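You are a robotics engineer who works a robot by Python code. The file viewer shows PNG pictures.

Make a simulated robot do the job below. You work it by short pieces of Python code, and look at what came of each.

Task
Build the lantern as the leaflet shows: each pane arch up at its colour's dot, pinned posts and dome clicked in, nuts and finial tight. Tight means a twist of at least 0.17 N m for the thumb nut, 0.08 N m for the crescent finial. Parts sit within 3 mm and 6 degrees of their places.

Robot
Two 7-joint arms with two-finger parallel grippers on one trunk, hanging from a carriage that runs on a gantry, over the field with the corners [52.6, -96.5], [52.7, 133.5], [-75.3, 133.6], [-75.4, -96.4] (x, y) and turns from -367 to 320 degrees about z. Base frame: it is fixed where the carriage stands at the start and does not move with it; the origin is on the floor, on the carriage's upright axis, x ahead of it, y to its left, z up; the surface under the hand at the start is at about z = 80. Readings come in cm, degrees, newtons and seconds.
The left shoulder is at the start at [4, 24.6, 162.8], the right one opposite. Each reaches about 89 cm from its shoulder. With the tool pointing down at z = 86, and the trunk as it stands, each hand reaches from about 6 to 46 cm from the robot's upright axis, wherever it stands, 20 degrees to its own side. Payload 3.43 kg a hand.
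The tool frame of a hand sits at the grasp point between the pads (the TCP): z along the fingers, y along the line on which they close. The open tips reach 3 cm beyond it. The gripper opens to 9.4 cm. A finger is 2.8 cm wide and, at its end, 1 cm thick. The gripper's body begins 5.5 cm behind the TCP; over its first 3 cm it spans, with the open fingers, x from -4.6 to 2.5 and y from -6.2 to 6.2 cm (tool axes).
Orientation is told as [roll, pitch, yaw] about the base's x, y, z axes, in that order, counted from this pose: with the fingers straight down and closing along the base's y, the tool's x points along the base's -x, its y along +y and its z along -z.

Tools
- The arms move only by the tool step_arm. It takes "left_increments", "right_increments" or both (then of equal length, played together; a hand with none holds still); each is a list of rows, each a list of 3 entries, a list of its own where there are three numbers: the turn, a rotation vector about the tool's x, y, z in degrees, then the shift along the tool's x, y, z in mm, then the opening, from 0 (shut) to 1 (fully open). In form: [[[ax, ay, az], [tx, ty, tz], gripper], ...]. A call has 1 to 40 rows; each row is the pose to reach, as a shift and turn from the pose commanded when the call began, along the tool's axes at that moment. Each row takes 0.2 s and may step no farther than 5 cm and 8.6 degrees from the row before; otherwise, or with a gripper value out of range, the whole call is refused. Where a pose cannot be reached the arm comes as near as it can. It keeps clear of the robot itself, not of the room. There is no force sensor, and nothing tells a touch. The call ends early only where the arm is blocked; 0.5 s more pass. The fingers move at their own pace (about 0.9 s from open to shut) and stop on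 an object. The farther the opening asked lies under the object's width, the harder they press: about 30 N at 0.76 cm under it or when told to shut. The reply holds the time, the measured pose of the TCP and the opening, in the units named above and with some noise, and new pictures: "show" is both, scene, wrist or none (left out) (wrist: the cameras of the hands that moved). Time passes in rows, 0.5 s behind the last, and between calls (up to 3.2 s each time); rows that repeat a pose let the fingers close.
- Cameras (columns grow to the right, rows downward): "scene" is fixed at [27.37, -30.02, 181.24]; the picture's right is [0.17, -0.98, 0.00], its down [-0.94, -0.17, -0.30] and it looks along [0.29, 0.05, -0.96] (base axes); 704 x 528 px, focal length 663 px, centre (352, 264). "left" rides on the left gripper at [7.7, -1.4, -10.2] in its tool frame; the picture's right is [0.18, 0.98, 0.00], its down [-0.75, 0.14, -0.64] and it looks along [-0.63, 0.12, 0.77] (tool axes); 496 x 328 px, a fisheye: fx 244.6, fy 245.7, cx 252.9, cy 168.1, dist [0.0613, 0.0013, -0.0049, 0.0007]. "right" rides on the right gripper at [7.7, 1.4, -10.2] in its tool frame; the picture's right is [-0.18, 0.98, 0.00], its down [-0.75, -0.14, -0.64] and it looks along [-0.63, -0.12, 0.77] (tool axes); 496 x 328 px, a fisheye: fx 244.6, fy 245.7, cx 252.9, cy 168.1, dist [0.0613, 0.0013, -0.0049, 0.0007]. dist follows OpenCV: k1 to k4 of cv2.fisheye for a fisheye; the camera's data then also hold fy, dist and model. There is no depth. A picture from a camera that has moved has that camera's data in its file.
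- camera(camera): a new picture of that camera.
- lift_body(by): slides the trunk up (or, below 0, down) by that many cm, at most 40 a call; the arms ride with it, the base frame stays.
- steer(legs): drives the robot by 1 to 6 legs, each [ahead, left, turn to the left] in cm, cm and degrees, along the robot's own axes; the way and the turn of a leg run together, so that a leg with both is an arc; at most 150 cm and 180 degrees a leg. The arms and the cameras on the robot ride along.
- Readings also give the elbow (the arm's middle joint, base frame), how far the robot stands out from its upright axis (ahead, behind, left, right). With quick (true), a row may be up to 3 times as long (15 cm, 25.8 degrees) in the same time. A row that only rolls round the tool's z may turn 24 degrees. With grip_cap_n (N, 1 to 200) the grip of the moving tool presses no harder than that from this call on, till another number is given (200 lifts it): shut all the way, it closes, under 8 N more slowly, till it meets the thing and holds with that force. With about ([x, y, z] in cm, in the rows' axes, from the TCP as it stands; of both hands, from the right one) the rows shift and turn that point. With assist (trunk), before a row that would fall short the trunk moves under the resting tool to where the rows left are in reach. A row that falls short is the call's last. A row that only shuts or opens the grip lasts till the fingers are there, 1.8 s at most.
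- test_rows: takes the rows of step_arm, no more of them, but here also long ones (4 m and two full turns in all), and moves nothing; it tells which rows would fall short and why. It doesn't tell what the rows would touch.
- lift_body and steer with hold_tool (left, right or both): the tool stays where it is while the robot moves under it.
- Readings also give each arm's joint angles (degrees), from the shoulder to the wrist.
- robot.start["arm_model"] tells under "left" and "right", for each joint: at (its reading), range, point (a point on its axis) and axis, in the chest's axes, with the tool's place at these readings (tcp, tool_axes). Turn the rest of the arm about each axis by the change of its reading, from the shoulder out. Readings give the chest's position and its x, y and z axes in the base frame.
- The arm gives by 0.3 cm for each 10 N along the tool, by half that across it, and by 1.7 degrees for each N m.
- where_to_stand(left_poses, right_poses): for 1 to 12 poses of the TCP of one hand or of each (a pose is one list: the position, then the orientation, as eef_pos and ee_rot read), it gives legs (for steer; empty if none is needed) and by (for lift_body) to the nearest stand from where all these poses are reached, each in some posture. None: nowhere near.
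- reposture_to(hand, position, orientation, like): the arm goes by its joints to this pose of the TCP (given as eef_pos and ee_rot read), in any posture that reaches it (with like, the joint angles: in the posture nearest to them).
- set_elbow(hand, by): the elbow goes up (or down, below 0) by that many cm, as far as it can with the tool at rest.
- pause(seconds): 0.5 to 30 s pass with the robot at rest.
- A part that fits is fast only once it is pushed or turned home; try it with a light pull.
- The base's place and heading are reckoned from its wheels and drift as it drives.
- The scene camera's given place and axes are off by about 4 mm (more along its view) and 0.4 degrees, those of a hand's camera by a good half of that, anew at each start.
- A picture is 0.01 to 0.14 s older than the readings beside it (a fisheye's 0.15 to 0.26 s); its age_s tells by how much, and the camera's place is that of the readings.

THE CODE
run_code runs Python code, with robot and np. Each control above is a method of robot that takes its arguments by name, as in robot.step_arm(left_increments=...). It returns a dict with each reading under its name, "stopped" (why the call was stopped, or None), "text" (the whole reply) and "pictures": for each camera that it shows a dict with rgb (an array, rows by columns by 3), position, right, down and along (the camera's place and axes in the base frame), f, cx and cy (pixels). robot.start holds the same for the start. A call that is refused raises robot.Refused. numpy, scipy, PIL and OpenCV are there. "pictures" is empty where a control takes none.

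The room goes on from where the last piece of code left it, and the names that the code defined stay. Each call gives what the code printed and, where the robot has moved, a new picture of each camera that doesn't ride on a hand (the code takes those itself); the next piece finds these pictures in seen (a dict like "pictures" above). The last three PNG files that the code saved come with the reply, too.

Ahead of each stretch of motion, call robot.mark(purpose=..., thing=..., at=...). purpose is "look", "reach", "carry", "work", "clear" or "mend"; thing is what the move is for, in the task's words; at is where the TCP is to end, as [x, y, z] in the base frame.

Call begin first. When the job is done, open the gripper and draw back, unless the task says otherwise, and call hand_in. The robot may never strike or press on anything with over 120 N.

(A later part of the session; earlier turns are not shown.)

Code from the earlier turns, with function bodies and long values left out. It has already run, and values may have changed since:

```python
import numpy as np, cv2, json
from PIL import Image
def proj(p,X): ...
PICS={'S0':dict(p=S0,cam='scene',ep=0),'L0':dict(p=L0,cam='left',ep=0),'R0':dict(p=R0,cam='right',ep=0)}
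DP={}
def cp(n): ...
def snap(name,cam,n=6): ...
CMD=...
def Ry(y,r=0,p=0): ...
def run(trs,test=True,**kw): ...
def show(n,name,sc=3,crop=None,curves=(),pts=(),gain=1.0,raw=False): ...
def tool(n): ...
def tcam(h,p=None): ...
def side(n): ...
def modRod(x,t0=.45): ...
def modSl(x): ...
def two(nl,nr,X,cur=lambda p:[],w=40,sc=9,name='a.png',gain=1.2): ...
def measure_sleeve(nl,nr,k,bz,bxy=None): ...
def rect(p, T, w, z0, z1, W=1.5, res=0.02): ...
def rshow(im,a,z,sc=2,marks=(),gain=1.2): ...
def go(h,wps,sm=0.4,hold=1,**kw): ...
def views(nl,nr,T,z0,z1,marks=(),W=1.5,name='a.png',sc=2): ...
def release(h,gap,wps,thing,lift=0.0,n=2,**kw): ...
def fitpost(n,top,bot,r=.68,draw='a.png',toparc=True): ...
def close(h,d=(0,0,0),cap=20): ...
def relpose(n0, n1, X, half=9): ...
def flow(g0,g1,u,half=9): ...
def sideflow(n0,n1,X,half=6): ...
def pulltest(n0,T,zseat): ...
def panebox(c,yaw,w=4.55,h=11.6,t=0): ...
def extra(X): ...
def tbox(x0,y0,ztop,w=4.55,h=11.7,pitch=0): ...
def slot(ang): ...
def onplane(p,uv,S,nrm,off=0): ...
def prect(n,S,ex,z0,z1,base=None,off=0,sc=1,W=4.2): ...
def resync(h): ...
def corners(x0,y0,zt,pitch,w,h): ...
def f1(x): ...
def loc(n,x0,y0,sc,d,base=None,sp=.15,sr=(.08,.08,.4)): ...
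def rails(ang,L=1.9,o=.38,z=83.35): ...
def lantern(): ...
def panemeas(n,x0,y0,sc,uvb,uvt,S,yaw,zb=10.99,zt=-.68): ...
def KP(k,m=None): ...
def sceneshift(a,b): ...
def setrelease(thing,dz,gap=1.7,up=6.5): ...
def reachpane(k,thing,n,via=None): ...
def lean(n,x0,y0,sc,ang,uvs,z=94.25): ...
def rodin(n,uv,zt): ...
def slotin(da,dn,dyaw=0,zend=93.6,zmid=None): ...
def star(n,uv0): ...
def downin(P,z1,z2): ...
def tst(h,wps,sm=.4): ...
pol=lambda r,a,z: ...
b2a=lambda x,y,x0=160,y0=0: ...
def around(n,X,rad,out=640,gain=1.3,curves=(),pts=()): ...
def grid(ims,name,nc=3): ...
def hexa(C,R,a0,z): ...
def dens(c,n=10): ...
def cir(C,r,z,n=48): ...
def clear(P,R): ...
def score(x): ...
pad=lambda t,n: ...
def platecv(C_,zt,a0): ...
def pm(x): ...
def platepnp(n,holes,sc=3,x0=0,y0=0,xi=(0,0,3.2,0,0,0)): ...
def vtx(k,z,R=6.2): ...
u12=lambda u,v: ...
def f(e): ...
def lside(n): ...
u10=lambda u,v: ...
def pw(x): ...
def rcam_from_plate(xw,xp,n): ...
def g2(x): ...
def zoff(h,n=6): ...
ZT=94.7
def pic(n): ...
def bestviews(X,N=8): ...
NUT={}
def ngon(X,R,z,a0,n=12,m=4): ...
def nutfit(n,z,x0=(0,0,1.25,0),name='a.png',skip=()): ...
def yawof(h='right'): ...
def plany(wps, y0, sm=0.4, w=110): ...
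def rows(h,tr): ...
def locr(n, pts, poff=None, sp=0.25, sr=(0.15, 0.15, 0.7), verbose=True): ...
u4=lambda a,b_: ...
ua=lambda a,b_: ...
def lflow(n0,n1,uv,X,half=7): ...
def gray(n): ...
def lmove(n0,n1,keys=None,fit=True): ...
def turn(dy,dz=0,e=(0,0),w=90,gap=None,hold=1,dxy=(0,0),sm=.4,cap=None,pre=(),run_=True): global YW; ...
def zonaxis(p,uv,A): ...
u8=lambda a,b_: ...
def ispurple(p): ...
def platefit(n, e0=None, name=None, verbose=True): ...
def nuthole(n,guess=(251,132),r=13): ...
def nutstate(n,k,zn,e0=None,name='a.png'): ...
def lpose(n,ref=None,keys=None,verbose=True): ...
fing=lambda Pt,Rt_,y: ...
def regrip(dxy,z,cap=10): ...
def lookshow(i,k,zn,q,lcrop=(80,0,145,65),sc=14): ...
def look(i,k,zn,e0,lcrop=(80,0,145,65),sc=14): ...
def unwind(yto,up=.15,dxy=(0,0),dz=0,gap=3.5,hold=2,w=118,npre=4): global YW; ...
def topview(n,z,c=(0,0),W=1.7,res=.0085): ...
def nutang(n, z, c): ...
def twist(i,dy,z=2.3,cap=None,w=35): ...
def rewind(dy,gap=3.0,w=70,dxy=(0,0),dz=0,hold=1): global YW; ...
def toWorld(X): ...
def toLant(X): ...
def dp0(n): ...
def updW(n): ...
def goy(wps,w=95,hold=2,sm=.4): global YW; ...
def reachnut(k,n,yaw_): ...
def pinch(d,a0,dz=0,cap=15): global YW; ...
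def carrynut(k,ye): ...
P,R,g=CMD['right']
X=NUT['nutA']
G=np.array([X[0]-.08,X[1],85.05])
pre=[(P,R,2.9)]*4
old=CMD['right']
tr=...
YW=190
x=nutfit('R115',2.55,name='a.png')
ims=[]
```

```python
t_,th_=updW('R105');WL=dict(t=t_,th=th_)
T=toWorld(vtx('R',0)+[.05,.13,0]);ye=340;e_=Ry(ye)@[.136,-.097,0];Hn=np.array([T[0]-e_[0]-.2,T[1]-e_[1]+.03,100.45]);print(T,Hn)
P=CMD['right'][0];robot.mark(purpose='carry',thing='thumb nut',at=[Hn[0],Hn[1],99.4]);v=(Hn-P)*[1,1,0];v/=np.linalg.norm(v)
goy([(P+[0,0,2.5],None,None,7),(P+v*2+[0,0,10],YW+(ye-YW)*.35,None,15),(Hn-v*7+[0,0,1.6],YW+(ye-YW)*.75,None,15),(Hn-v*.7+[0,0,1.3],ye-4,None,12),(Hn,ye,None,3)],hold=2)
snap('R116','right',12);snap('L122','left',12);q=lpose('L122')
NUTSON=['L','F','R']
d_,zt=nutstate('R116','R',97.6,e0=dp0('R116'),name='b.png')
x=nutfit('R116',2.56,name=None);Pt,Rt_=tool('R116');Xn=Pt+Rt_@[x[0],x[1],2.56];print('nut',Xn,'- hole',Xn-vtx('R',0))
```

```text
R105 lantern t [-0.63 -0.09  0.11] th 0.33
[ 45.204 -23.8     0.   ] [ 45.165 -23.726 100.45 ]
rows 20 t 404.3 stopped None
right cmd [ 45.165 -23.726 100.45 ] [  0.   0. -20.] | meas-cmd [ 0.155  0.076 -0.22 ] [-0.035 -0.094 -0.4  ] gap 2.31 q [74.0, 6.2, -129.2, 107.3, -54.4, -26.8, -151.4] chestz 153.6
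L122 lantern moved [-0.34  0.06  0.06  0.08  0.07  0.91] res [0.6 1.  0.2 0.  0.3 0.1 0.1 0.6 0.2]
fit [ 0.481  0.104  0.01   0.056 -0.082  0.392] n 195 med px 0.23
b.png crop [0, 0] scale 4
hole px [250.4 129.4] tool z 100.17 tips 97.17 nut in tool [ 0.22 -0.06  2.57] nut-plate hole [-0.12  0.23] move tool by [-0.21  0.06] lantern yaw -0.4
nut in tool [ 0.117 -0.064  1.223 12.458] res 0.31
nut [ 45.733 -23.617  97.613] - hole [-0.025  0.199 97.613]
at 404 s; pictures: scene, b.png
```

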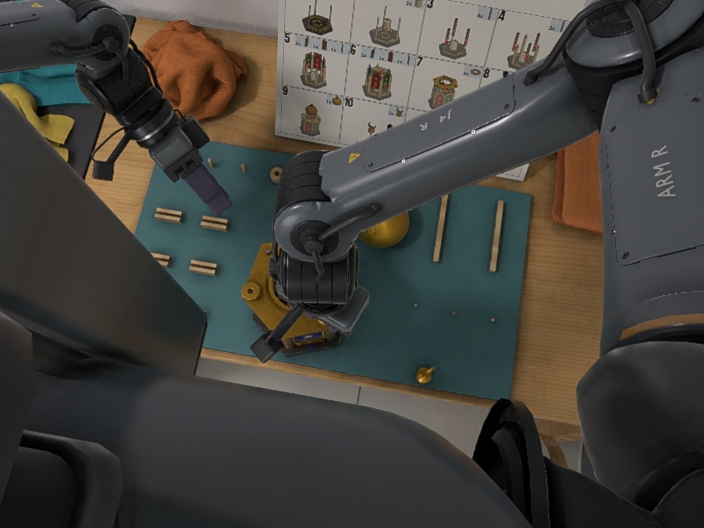

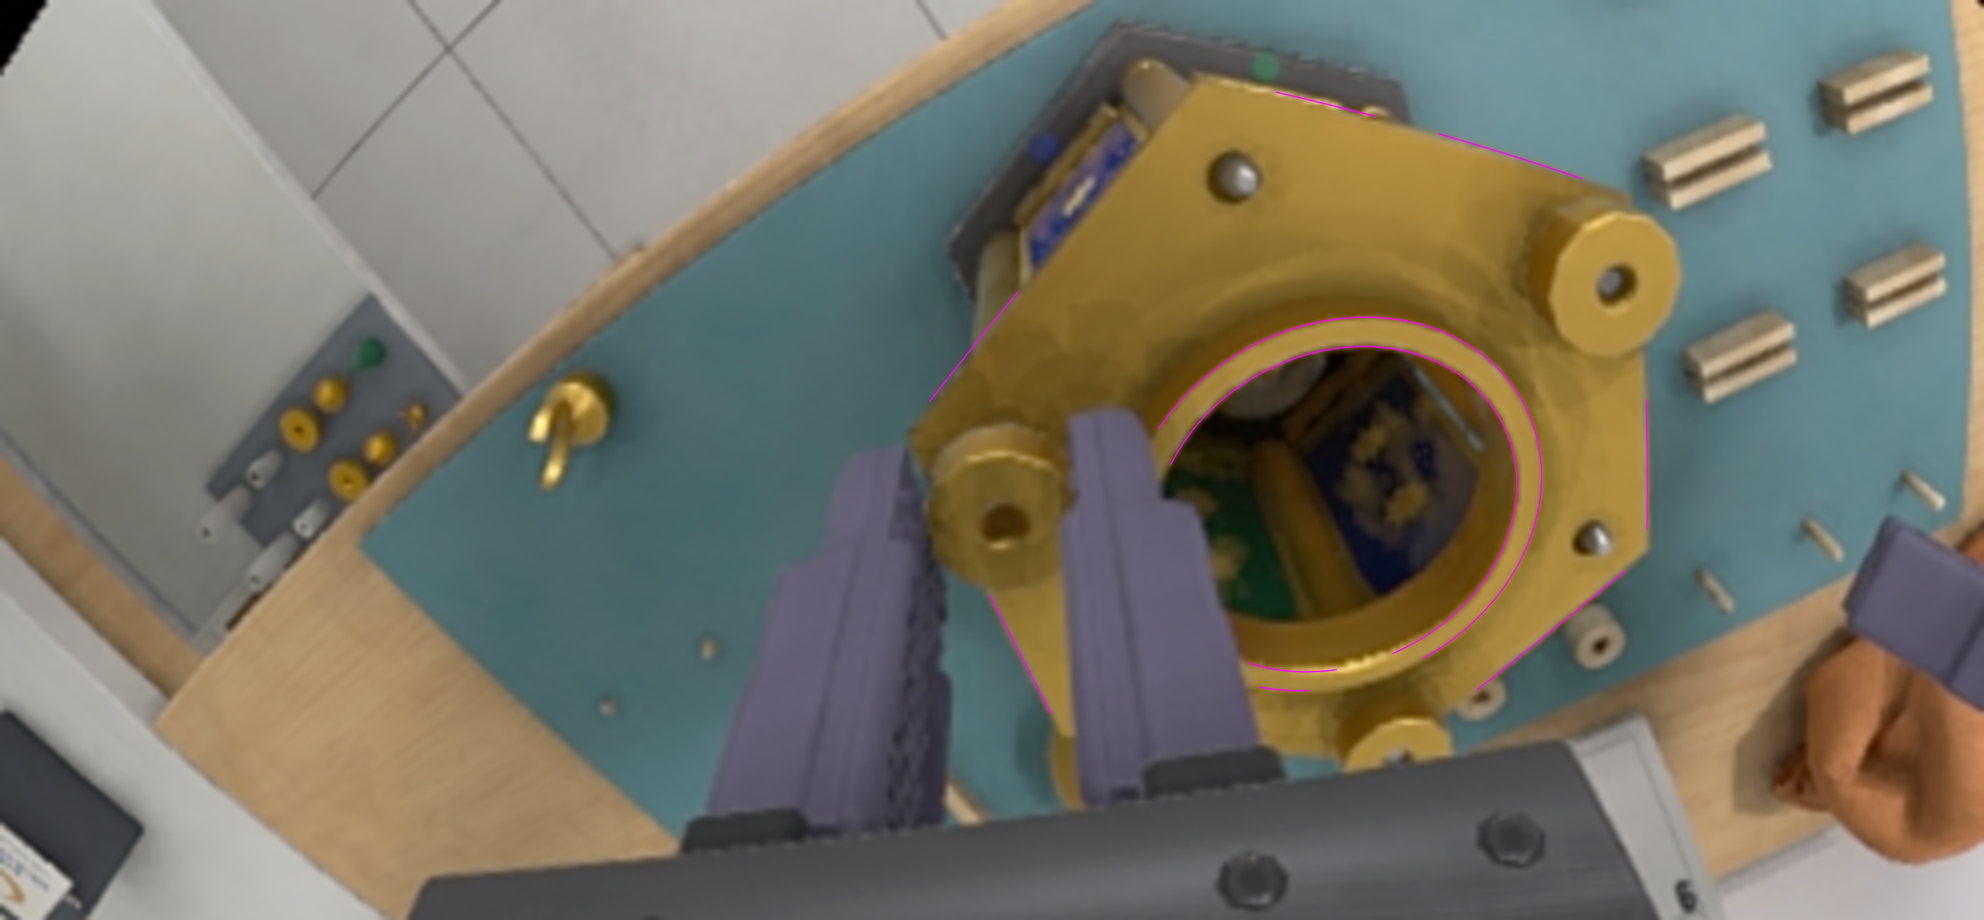

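```python
P=CMD['right'][0]
goy([((P[0]+.1,P[1]-.05,100.3),None,None,1.),((P[0]+.1,P[1]-.05,99.38),None,None,1.3)],hold=2,sm=.2)
snap('R117','right',12);snap('L123','left',12);q=lpose('L123')
d_,zt=nutstate('R117','R',96.6,e0=DP['R116'],name=None)
x=nutfit('R117',2.56,name=None);Pt,Rt_=tool('R117');Xn=Pt+Rt_@[x[0],x[1],2.56];print('nut',Xn,'- hole',Xn-vtx('R',0))
u=proj(q,vtx('R',96.2))[0];print(u);RCROP=(int(u[0])-32,int(u[1])-32,int(u[0])+33,int(u[1])+33)
lookshow(124,'R',96.72,q,RCROP)
```

```text
rows 8 t 406.0 stopped None
right cmd [ 45.265 -23.776  99.38 ] [  0.   0. -20.] | meas-cmd [ 0.085 -0.074 -0.12 ] [-0.256 -0.12   0.1  ] gap 2.26 q [73.0, 5.8, -130.0, 105.4, -53.3, -26.8, -153.1] chestz 153.61
L123 lantern moved [-0.4   0.1   0.05  0.06  0.08  0.84] res [0.4 1.1 0.1 0.1 0.2 0.1 0.  1.8 0.2]
fit [ 0.418  0.157 -0.101 -0.01  -0.148  0.458] n 192 med px 0.21
hole px [250.6 129.9] tool z 99.13 tips 96.13 nut in tool [ 0.21 -0.05  2.53] nut-plate hole [0.04 0.12] move tool by [-0.2   0.07] lantern yaw -0.5
nut in tool [ 0.136 -0.066  1.234  7.665] res 0.40
nut [ 45.861 -23.74   96.566] - hole [ 0.103  0.075 96.566]
[102.141  71.657]
at 406 s; pictures: scene, a.png
```

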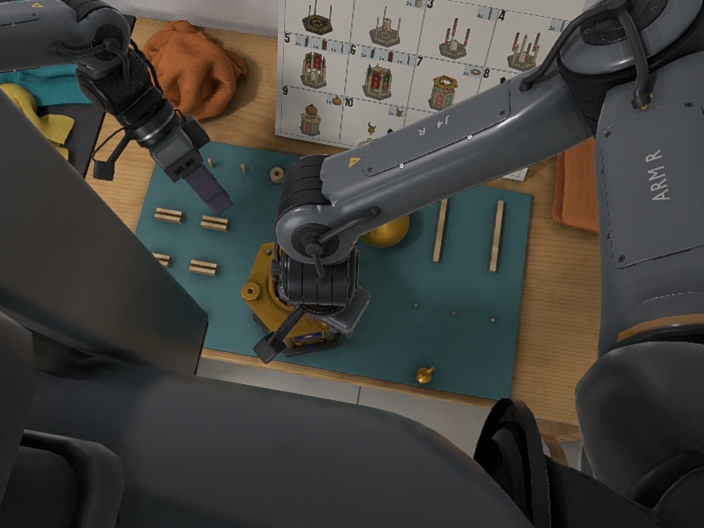

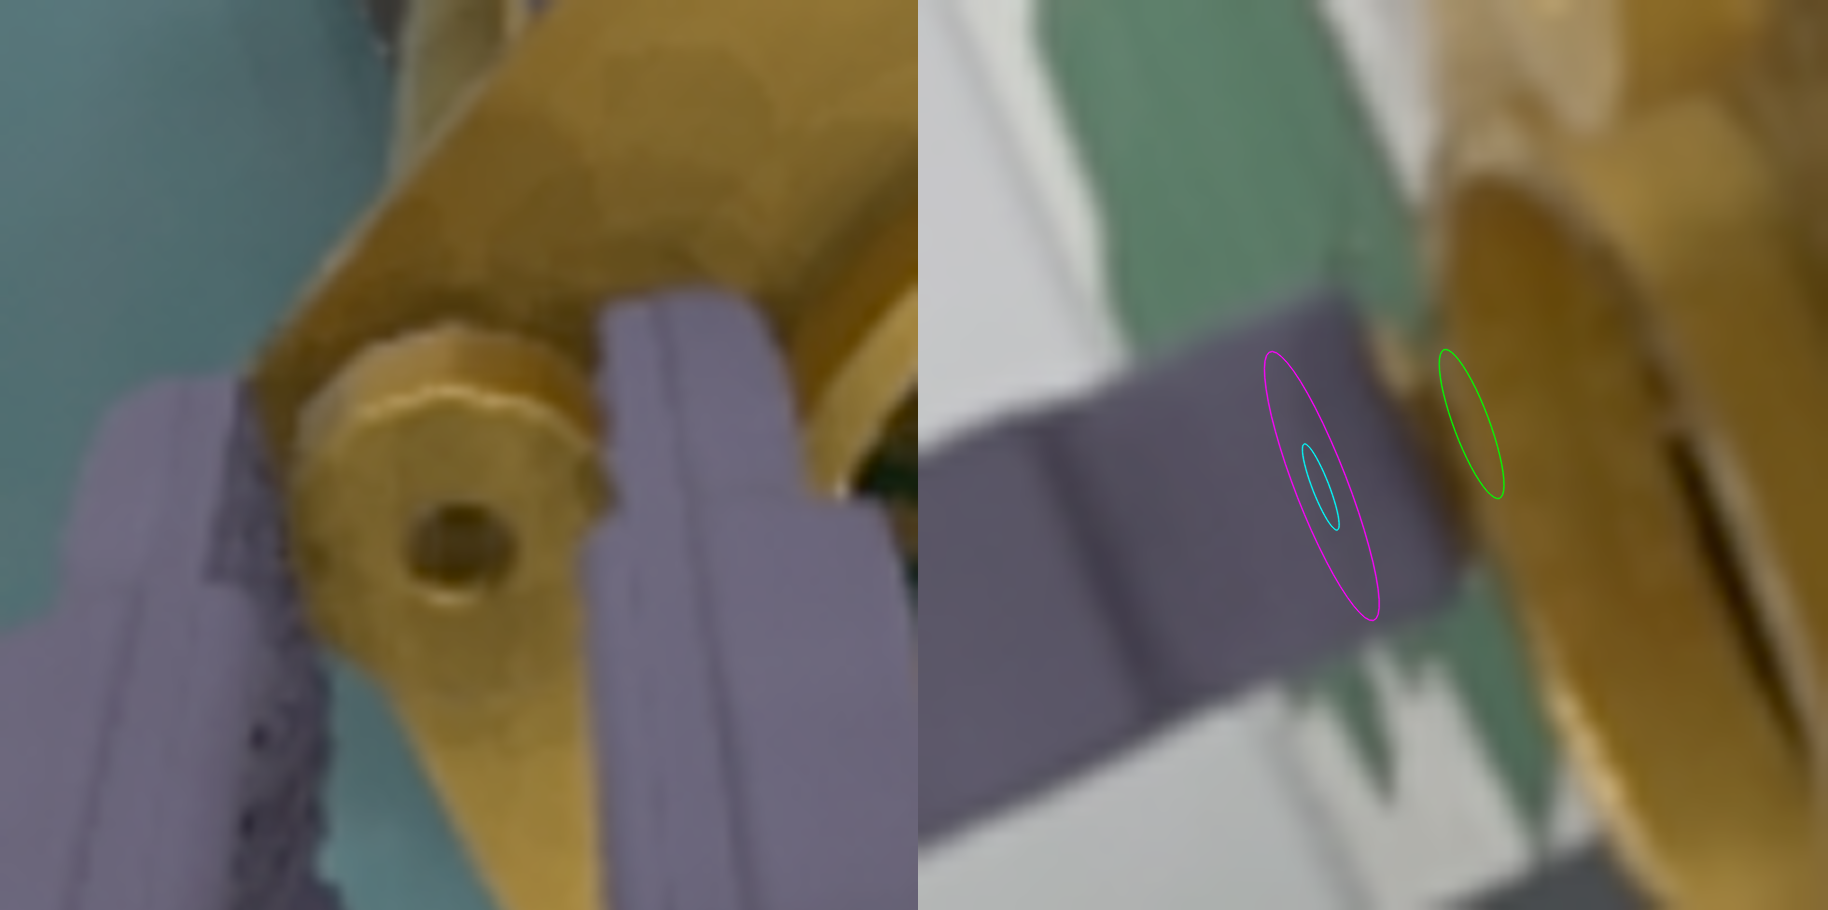

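```python
P,R,g=CMD['right'];robot.mark(purpose='work',thing='thumb nut',at=[P[0],P[1],99.3])
turn(-322,dz=-.02,e=(.13,-.02),w=90,hold=1,cap=10,pre=[(P,R,g)],dxy=(-.06,.08))
snap('L125','left',12);snap('R118','right',12);q=lpose('L125')
d_,zt=nutstate('R118','R',96.5,e0=dp0('R118'),name=None)
x=nutfit('R118',zt-96.5,name=None)
lookshow(125,'R',96.6,q,RCROP)
```

```text
rows 22 t 410.5 stopped None
right cmd [ 45.193 -23.611  99.36 ] [ 0.  0. 18.] | meas-cmd [ 0.207 -0.279 -0.19 ] [-0.285 -0.093  0.2  ] gap 2.26 q [48.9, 18.4, -99.5, 102.1, -75.2, -42.9, 153.3] chestz 153.56
L125 lantern moved [-0.42  0.05  0.06  0.03  0.05  0.16] res [0.5 0.8 0.2 0.1 0.1 0.1 0.1 2.5 0.4]
fit [ 0.141 -0.992 -0.308  5.246 -0.04  -0.861] n 60 med px 0.55
hole px [250.9 129.4] tool z 98.92 tips 95.92 nut in tool [ 0.3  -0.01  2.42] nut-plate hole [-0.47 -0.1 ] move tool by [-0.3  -0.06] lantern yaw 0.9
nut in tool [ 0.208 -0.056  1.238  7.903] res 0.37
at 411 s; pictures: scene, a.png
```

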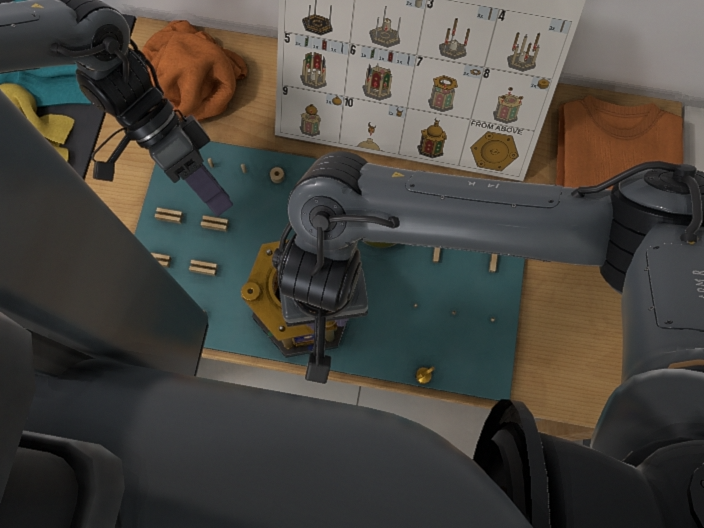

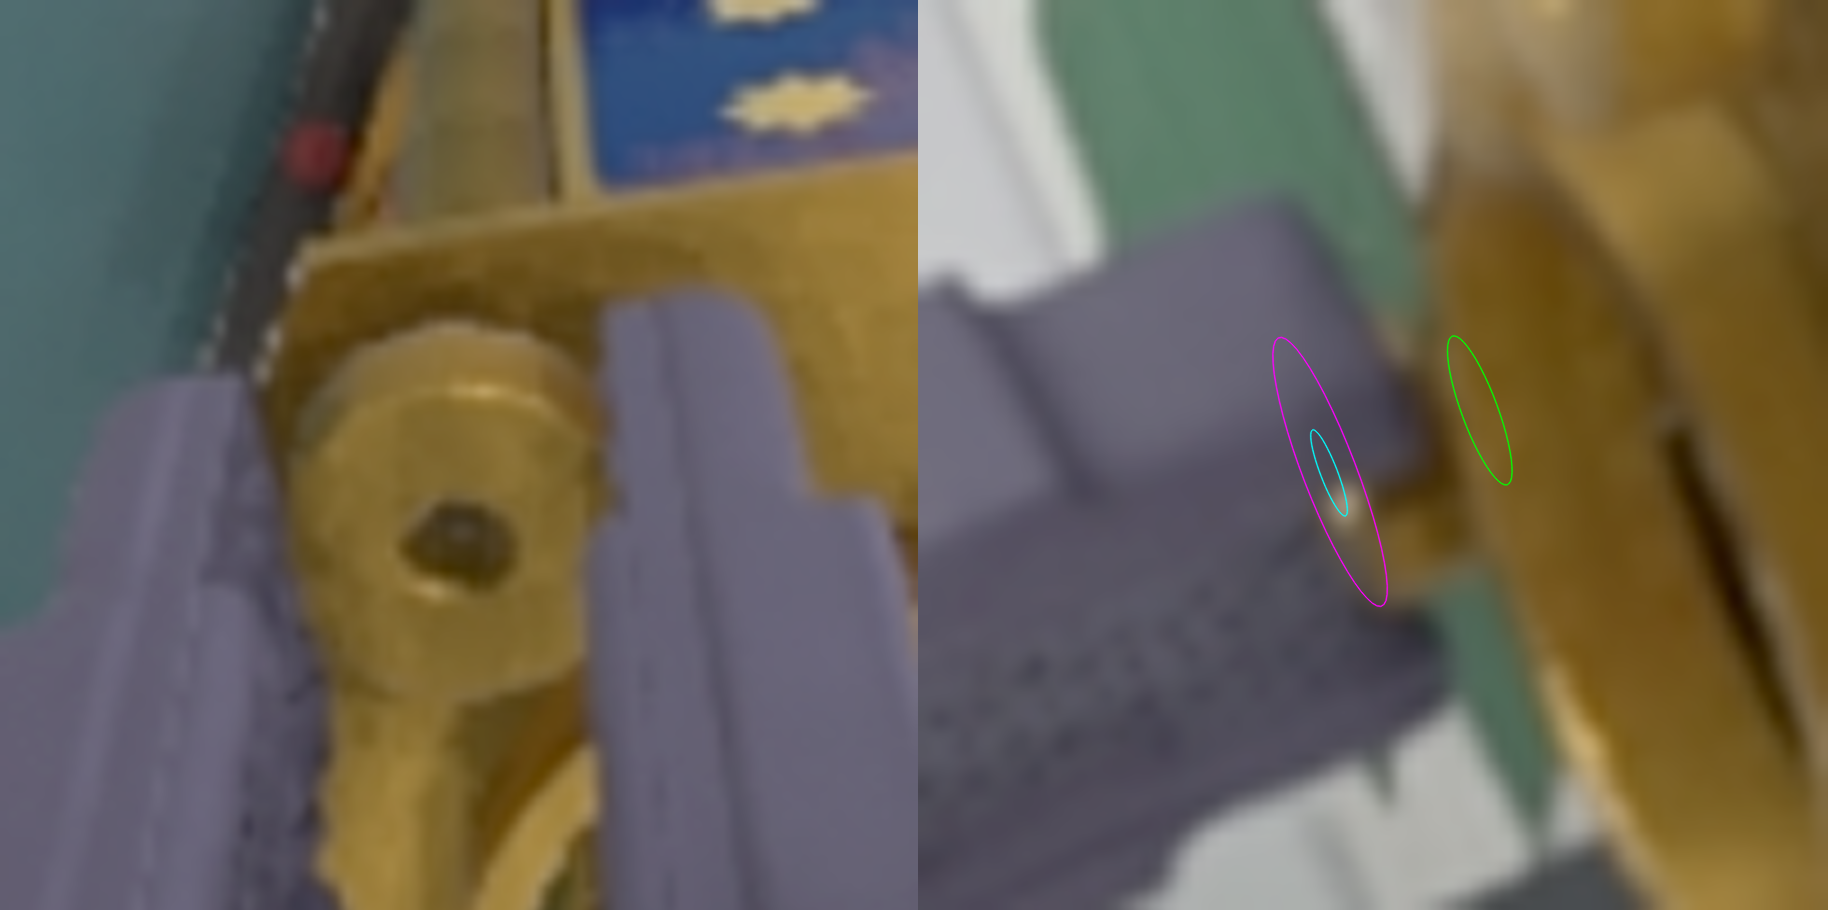

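```python
unwind(346,up=.12,dxy=(-.08,-.25))
snap('L126','left',12);snap('R119','right',12);q=lpose('L126')
d_,zt=nutstate('R119','R',96.5,e0=DP['R117'],name=None)
x=nutfit('R119',zt-96.5,name=None)
lookshow(126,'R',96.6,q,RCROP)
```

```text
rows 22 t 415.3 stopped None
right cmd [ 45.113 -23.861  99.48 ] [  0.   0. -14.] | meas-cmd [ 0.227  0.041 -0.33 ] [-0.049 -0.194 -0.4  ] gap 3.52 q [75.2, 4.1, -132.8, 106.1, -50.5, -25.7, -157.0] chestz 153.55
L126 lantern moved [-0.45  0.    0.05  0.03  0.09  0.11] res [0.3 0.8 0.2 0.  0.1 0.1 0.1 0.8 0.4]
fit [ 0.668  0.093 -0.101  0.025  0.067  0.937] n 180 med px 0.23
hole px [249.6 129.1] tool z 99.11 tips 96.11 nut in tool [ 0.23 -0.11  2.61] nut-plate hole [-0.02  0.14] move tool by [-0.24 -0.01] lantern yaw -0.9
nut in tool [ 0.151 -0.12   1.265  5.62 ] res 0.19
at 415 s; pictures: scene, a.png
```

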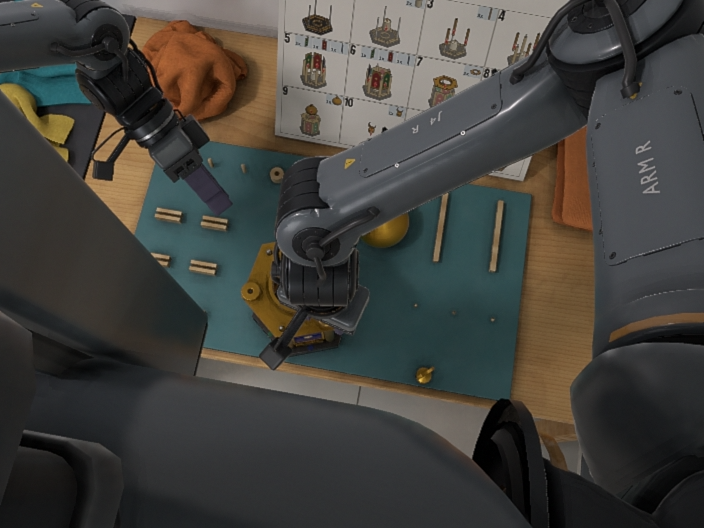

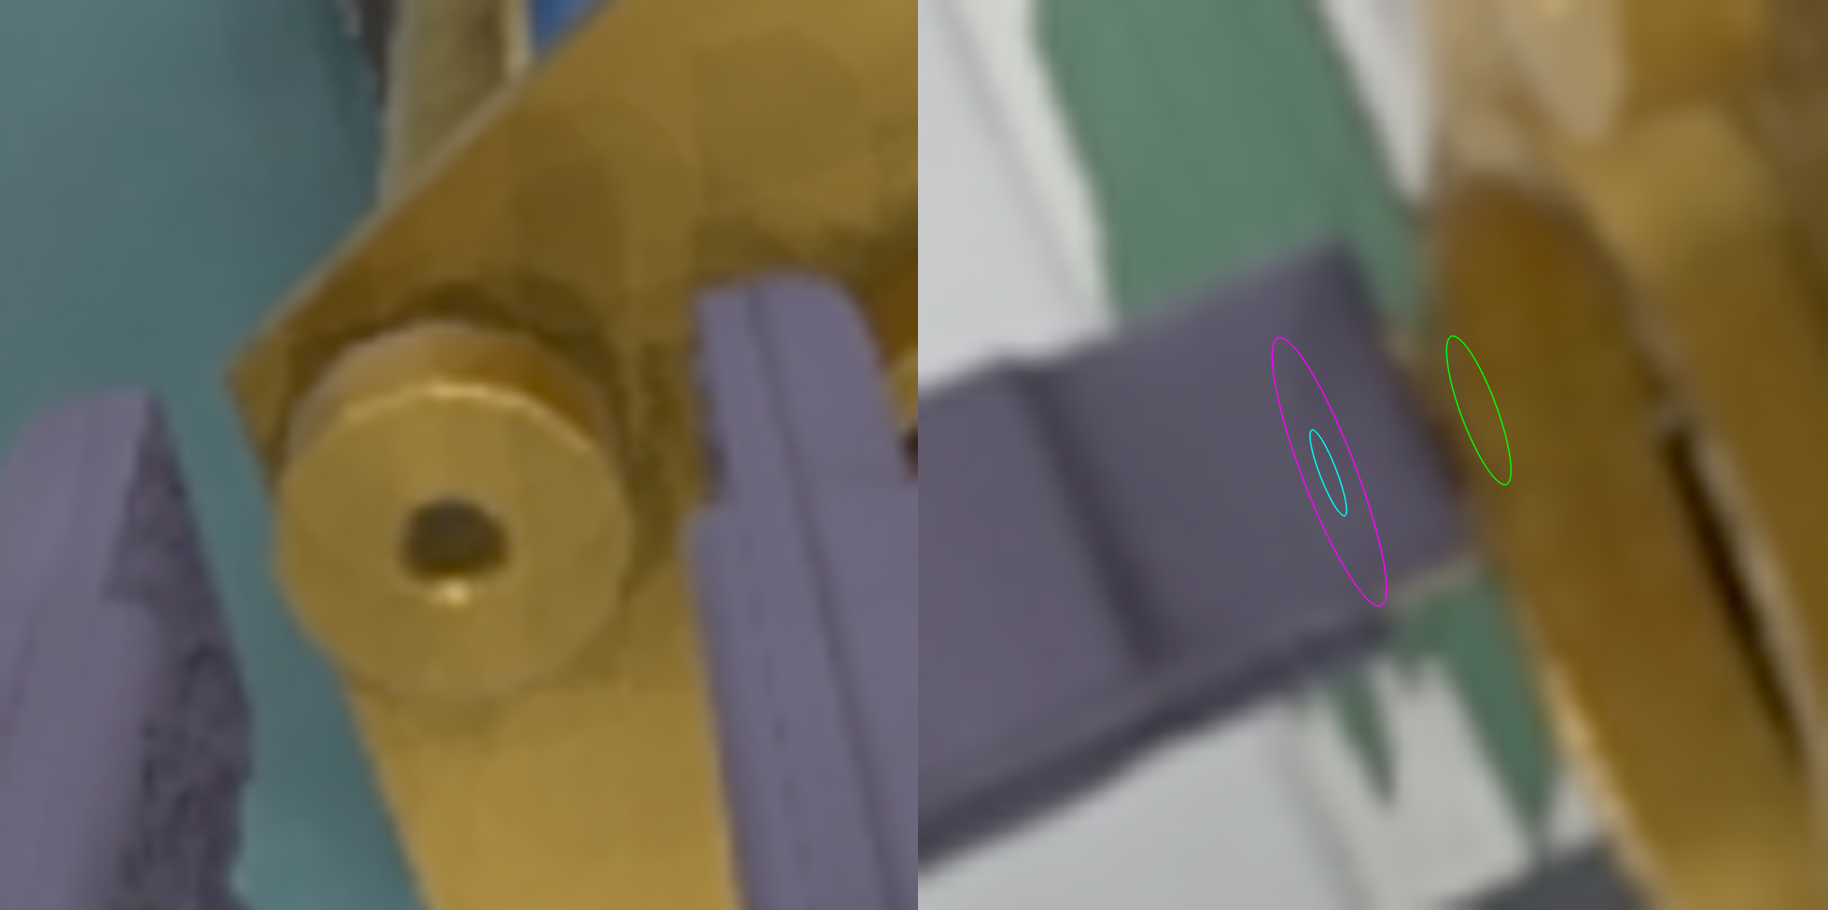

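```python
def cycle(i,dxy,z,zn,cap=10,dz=-.03,dy=-330,yto=346):
    regrip(dxy,z,cap=cap)
    turn(dy,dz=dz,w=90,hold=1,dxy=(-.02,.22))
    n='R%d'%(i-7);snap('L%d'%i,'left',12);snap(n,'right',12);lpose('L%d'%i);print('held:',end=' ');nutfit(n,2.65,name=None)
    unwind(yto,up=99.5-CMD['right'][0][2],dxy=(0.0,-.22))
    i+=1;n='R%d'%(i-7);snap('L%d'%i,'left',12);snap(n,'right',12);q=lpose('L%d'%i)
    d_,zt=nutstate(n,'R',zn,e0=DP['R119'],name=None);x=nutfit(n,zt-zn,name=None);lookshow(i,'R',zn+.1,q,RCROP);return d_
d_=cycle(127,(-.18,-.02),99.42,96.39,dz=-.06)
```

```text
rows 2 t 417.0 stopped None
right cmd [ 44.933 -23.881  99.42 ] [  0.   0. -14.] | meas-cmd [ 0.197  0.011 -0.21 ] [ 0.048 -0.218 -0.5  ] gap 2.42 q [75.1, 4.1, -132.9, 106.4, -50.5, -26.1, -156.7] chestz 153.55
rows 22 t 421.6 stopped None
right cmd [ 44.913 -23.661  99.36 ] [ 0.  0. 16.] | meas-cmd [ 0.247 -0.259 -0.3  ] [-0.481 -0.135 -0.6  ] gap 2.27 q [49.3, 18.2, -100.3, 102.4, -75.2, -42.8, 156.8] chestz 153.55
L127 lantern moved [-0.47 -0.03  0.05  0.05  0.05 -0.27] res [0.3 0.6 0.1 0.1 0.2 0.2 0.1 0.3 0.5]
held: nut in tool [-0.044 -0.054  1.268 -2.89 ] res 0.30
rows 22 t 426.8 stopped None
right cmd [ 44.913 -23.881  99.5  ] [  0.   0. -14.] | meas-cmd [ 0.237  0.121 -0.14 ] [ 0.048 -0.218 -0.2  ] gap 3.46 q [75.9, 3.5, -133.4, 106.9, -50.2, -25.7, -156.0] chestz 153.45
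L128 lantern moved [-0.46 -0.08  0.03  0.02  0.03 -0.28] res [0.5 0.8 0.1 0.  0.1 0.1 0.  0.3 0.3]
fit [ 0.818 -0.021  0.044  0.148  0.092  1.185] n 167 med px 0.22
hole px [251.6 129.4] tool z 99.26 tips 96.26 nut in tool [ 0.03 -0.02  2.86] nut-plate hole [0.   0.15] move tool by [-0.03  0.03] lantern yaw -1.2
nut in tool [-0.018 -0.046  1.266 -8.392] res 0.22
at 427 s; pictures: scene, a.png
```

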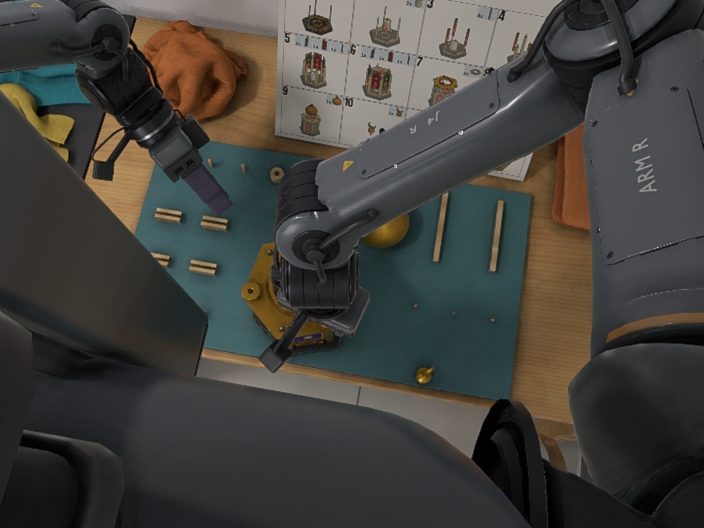

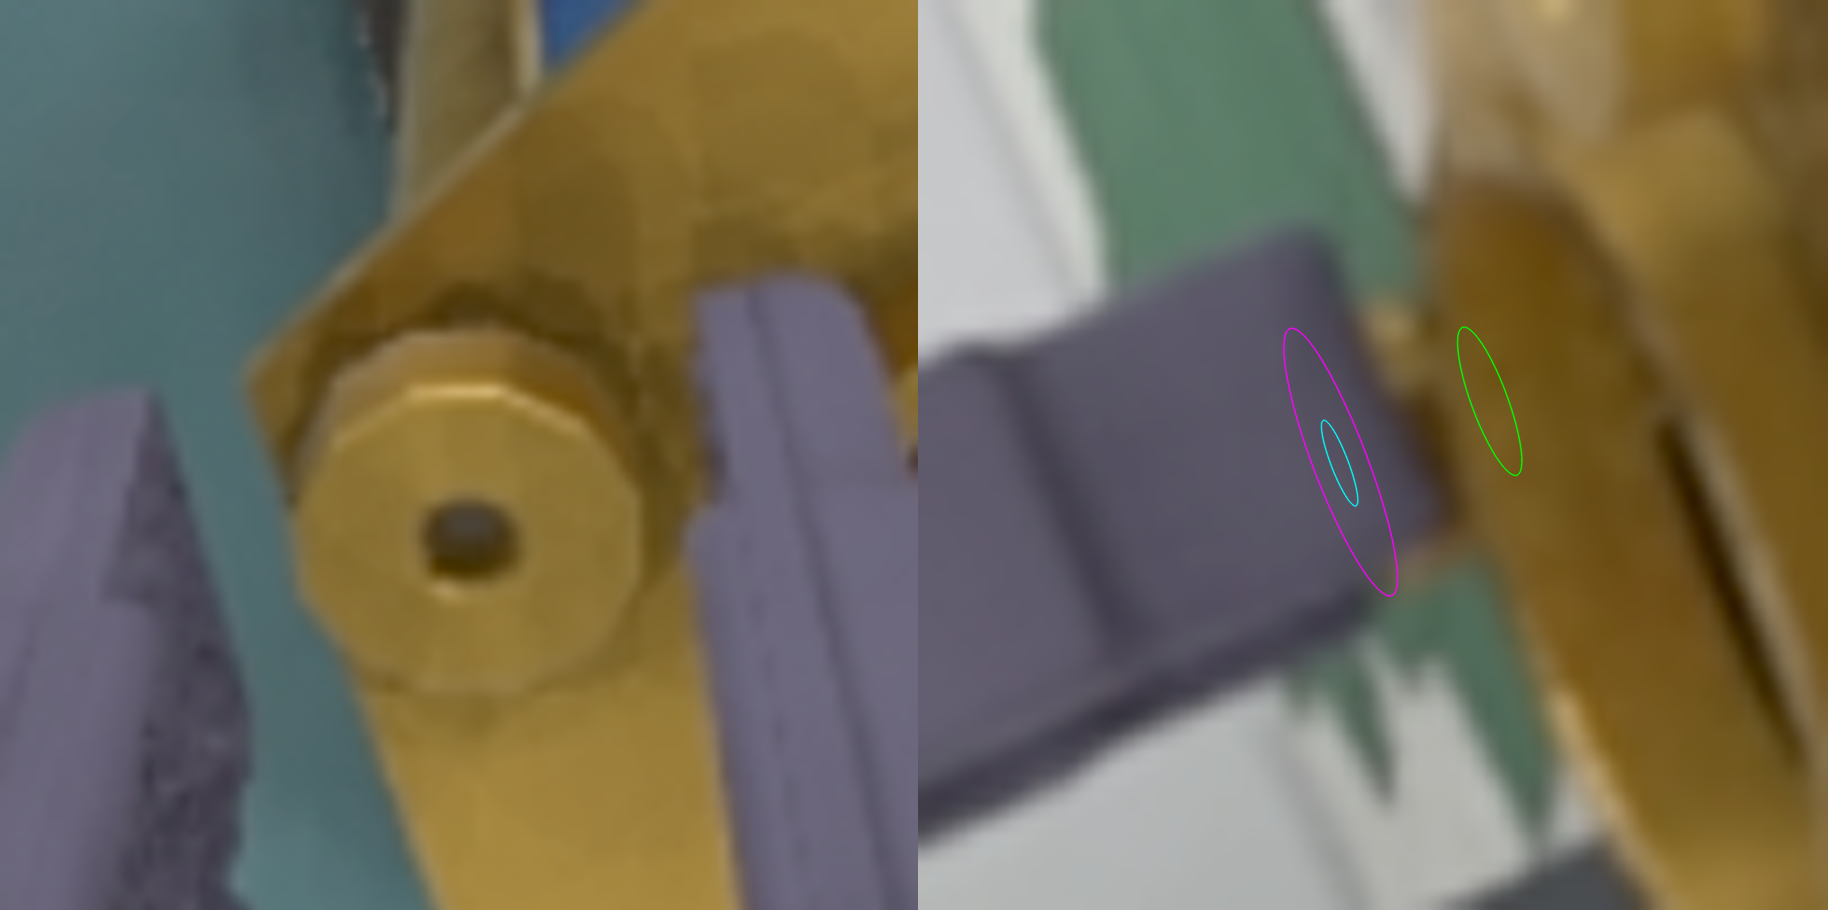

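```python
d_=cycle(129,(0.0,.0),99.35,96.28,dz=0)
```

```text
rows 2 t 428.3 stopped None
right cmd [ 44.913 -23.881  99.35 ] [  0.   0. -14.] | meas-cmd [ 0.167 -0.079 -0.29 ] [ 0.024 -0.315 -0.3  ] gap 2.42 q [75.6, 3.5, -133.6, 106.5, -49.9, -25.7, -156.2] chestz 153.45
rows 22 t 432.8 stopped None
right cmd [ 44.893 -23.661  99.35 ] [ 0.  0. 16.] | meas-cmd [ 0.257 -0.159 -0.26 ] [-0.467  0.18  -0.399] gap 2.26 q [49.6, 18.2, -100.4, 102.3, -74.9, -42.3, 156.5] chestz 153.41
L129 lantern moved [-0.48  0.    0.04  0.02  0.04 -0.5 ] res [0.4 0.5 0.1 0.  0.2 0.1 0.  3.  0.2]
held: nut in tool [ 0.101 -0.077  1.243  5.608] res 0.40
rows 22 t 437.9 stopped None
right cmd [ 44.893 -23.881  99.5  ] [  0.   0. -14.] | meas-cmd [ 0.287 -0.029 -0.07 ] [0.024 0.097 0.   ] gap 3.47 q [76.7, 2.7, -134.3, 106.7, -49.3, -24.6, -155.6] chestz 153.45
L130 lantern moved [-0.49 -0.08  0.03  0.01  0.04 -0.49] res [0.3 0.8 0.1 0.  0.1 0.1 0.1 0.5 0.5]
fit [ 0.67  -0.043 -0.123  0.052  0.13   1.206] n 171 med px 0.20
hole px [249.9 128.4] tool z 99.19 tips 96.19 nut in tool [ 0.1  -0.12  2.91] nut-plate hole [0.01 0.14] move tool by [-0.11 -0.05] lantern yaw -1.2
nut in tool [ 0.021 -0.137  1.274  7.095] res 0.19
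at 438 s; pictures: scene, a.png
```

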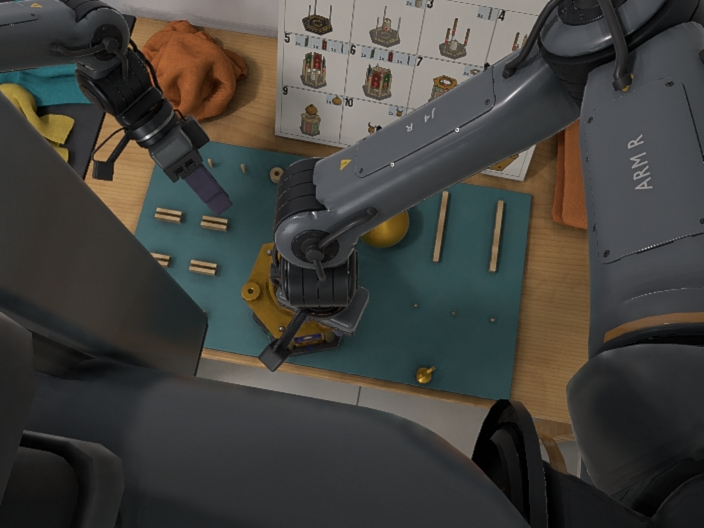

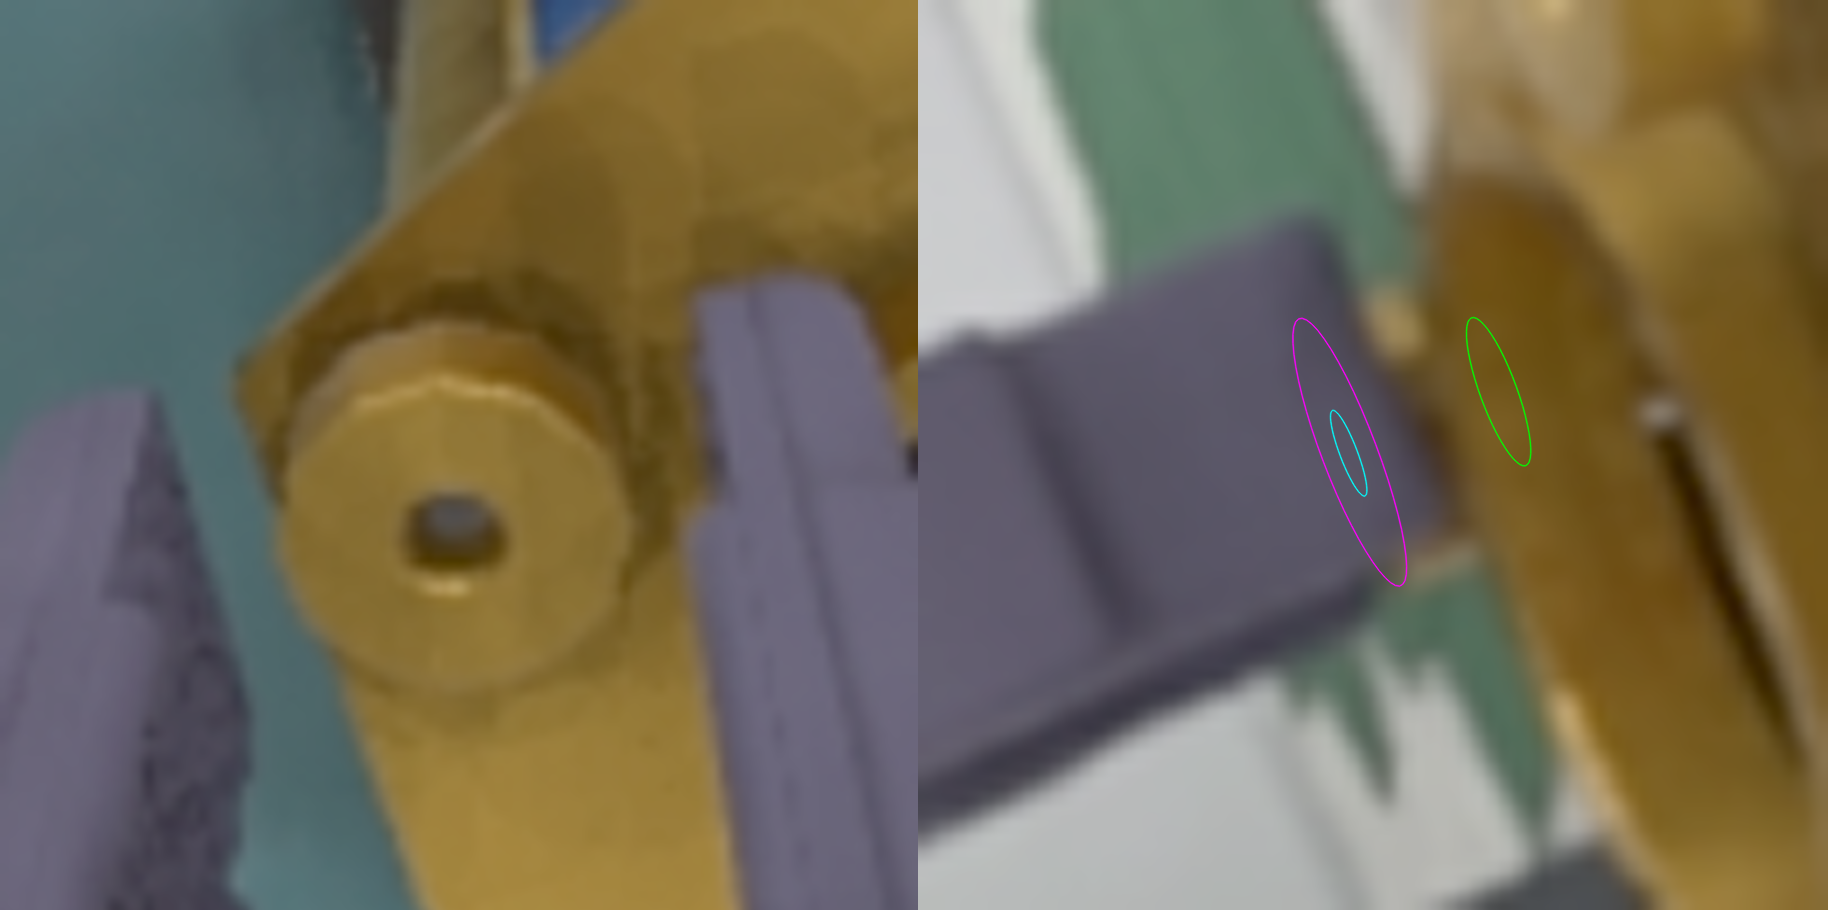

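```python
regrip((-.05,-.04),99.35,cap=5)
turn(-330,dz=0,w=90,hold=1,dxy=(-.02,.22))
snap('L131','left',12);snap('R124','right',12);lpose('L131');print('held:',end=' ');nutfit('R124',2.8,name=None)
unwind(205,up=.13,dxy=(.05,-.12))
snap('L132','left',12);snap('R125','right',12);q=lpose('L132')
d_,zt=nutstate('R125','R',96.18,e0=DP['R123'],name='b.png');x=nutfit('R125',zt-96.18,name=None);lookshow(132,'R',96.28,q,RCROP)
```

```text
rows 2 t 439.8 stopped None
right cmd [ 44.843 -23.921  99.35 ] [  0.   0. -14.] | meas-cmd [ 0.167 -0.029 -0.23 ] [-0.073  0.121 -0.1  ] gap 2.47 q [76.4, 2.6, -134.5, 106.4, -49.1, -24.8, -155.7] chestz 153.45
rows 22 t 444.4 stopped None
right cmd [ 44.823 -23.701  99.35 ] [ 0.  0. 16.] | meas-cmd [ 0.417 -0.099 -0.22 ] [-0.523 -0.355 -0.501] gap 2.3 q [47.6, 18.5, -98.1, 102.2, -76.6, -44.2, 156.2] chestz 153.45
L131 lantern moved [-0.58  0.01  0.03  0.05  0.05 -0.85] res [0.5 0.6 0.1 0.  0.2 0.2 0.  1.7 0.2]
held: nut in tool [ 0.21  -0.071  1.252  4.829] res 0.37
rows 16 t 448.2 stopped None
right cmd [ 44.873 -23.821  99.48 ] [   0.    0. -155.] | meas-cmd [ 0.147 -0.129 -0.28 ] [-0.006 -0.224 -0.1  ] gap 3.51 q [71.9, 7.0, -128.7, 105.9, -54.4, -28.0, -18.5] chestz 153.59
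L132 lantern moved [-0.57 -0.11  0.02  0.01  0.09 -0.94] res [0.6 0.9 0.2 0.  0.1 0.1 0.1 0.8 0.8]
fit [ 0.613  0.154 -0.014  0.158  0.313  1.157] n 163 med px 0.27
b.png crop [0, 0] scale 4
hole px [251.1 124.6] tool z 99.15 tips 96.15 nut in tool [ 0.31 -0.    2.97] nut-plate hole [0.07 0.18] move tool by [0.3 0.1] lantern yaw -1.2
nut in tool [ 0.263  0.015  1.249 -1.074] res 0.29
at 448 s; pictures: scene, b.png, a.png
```

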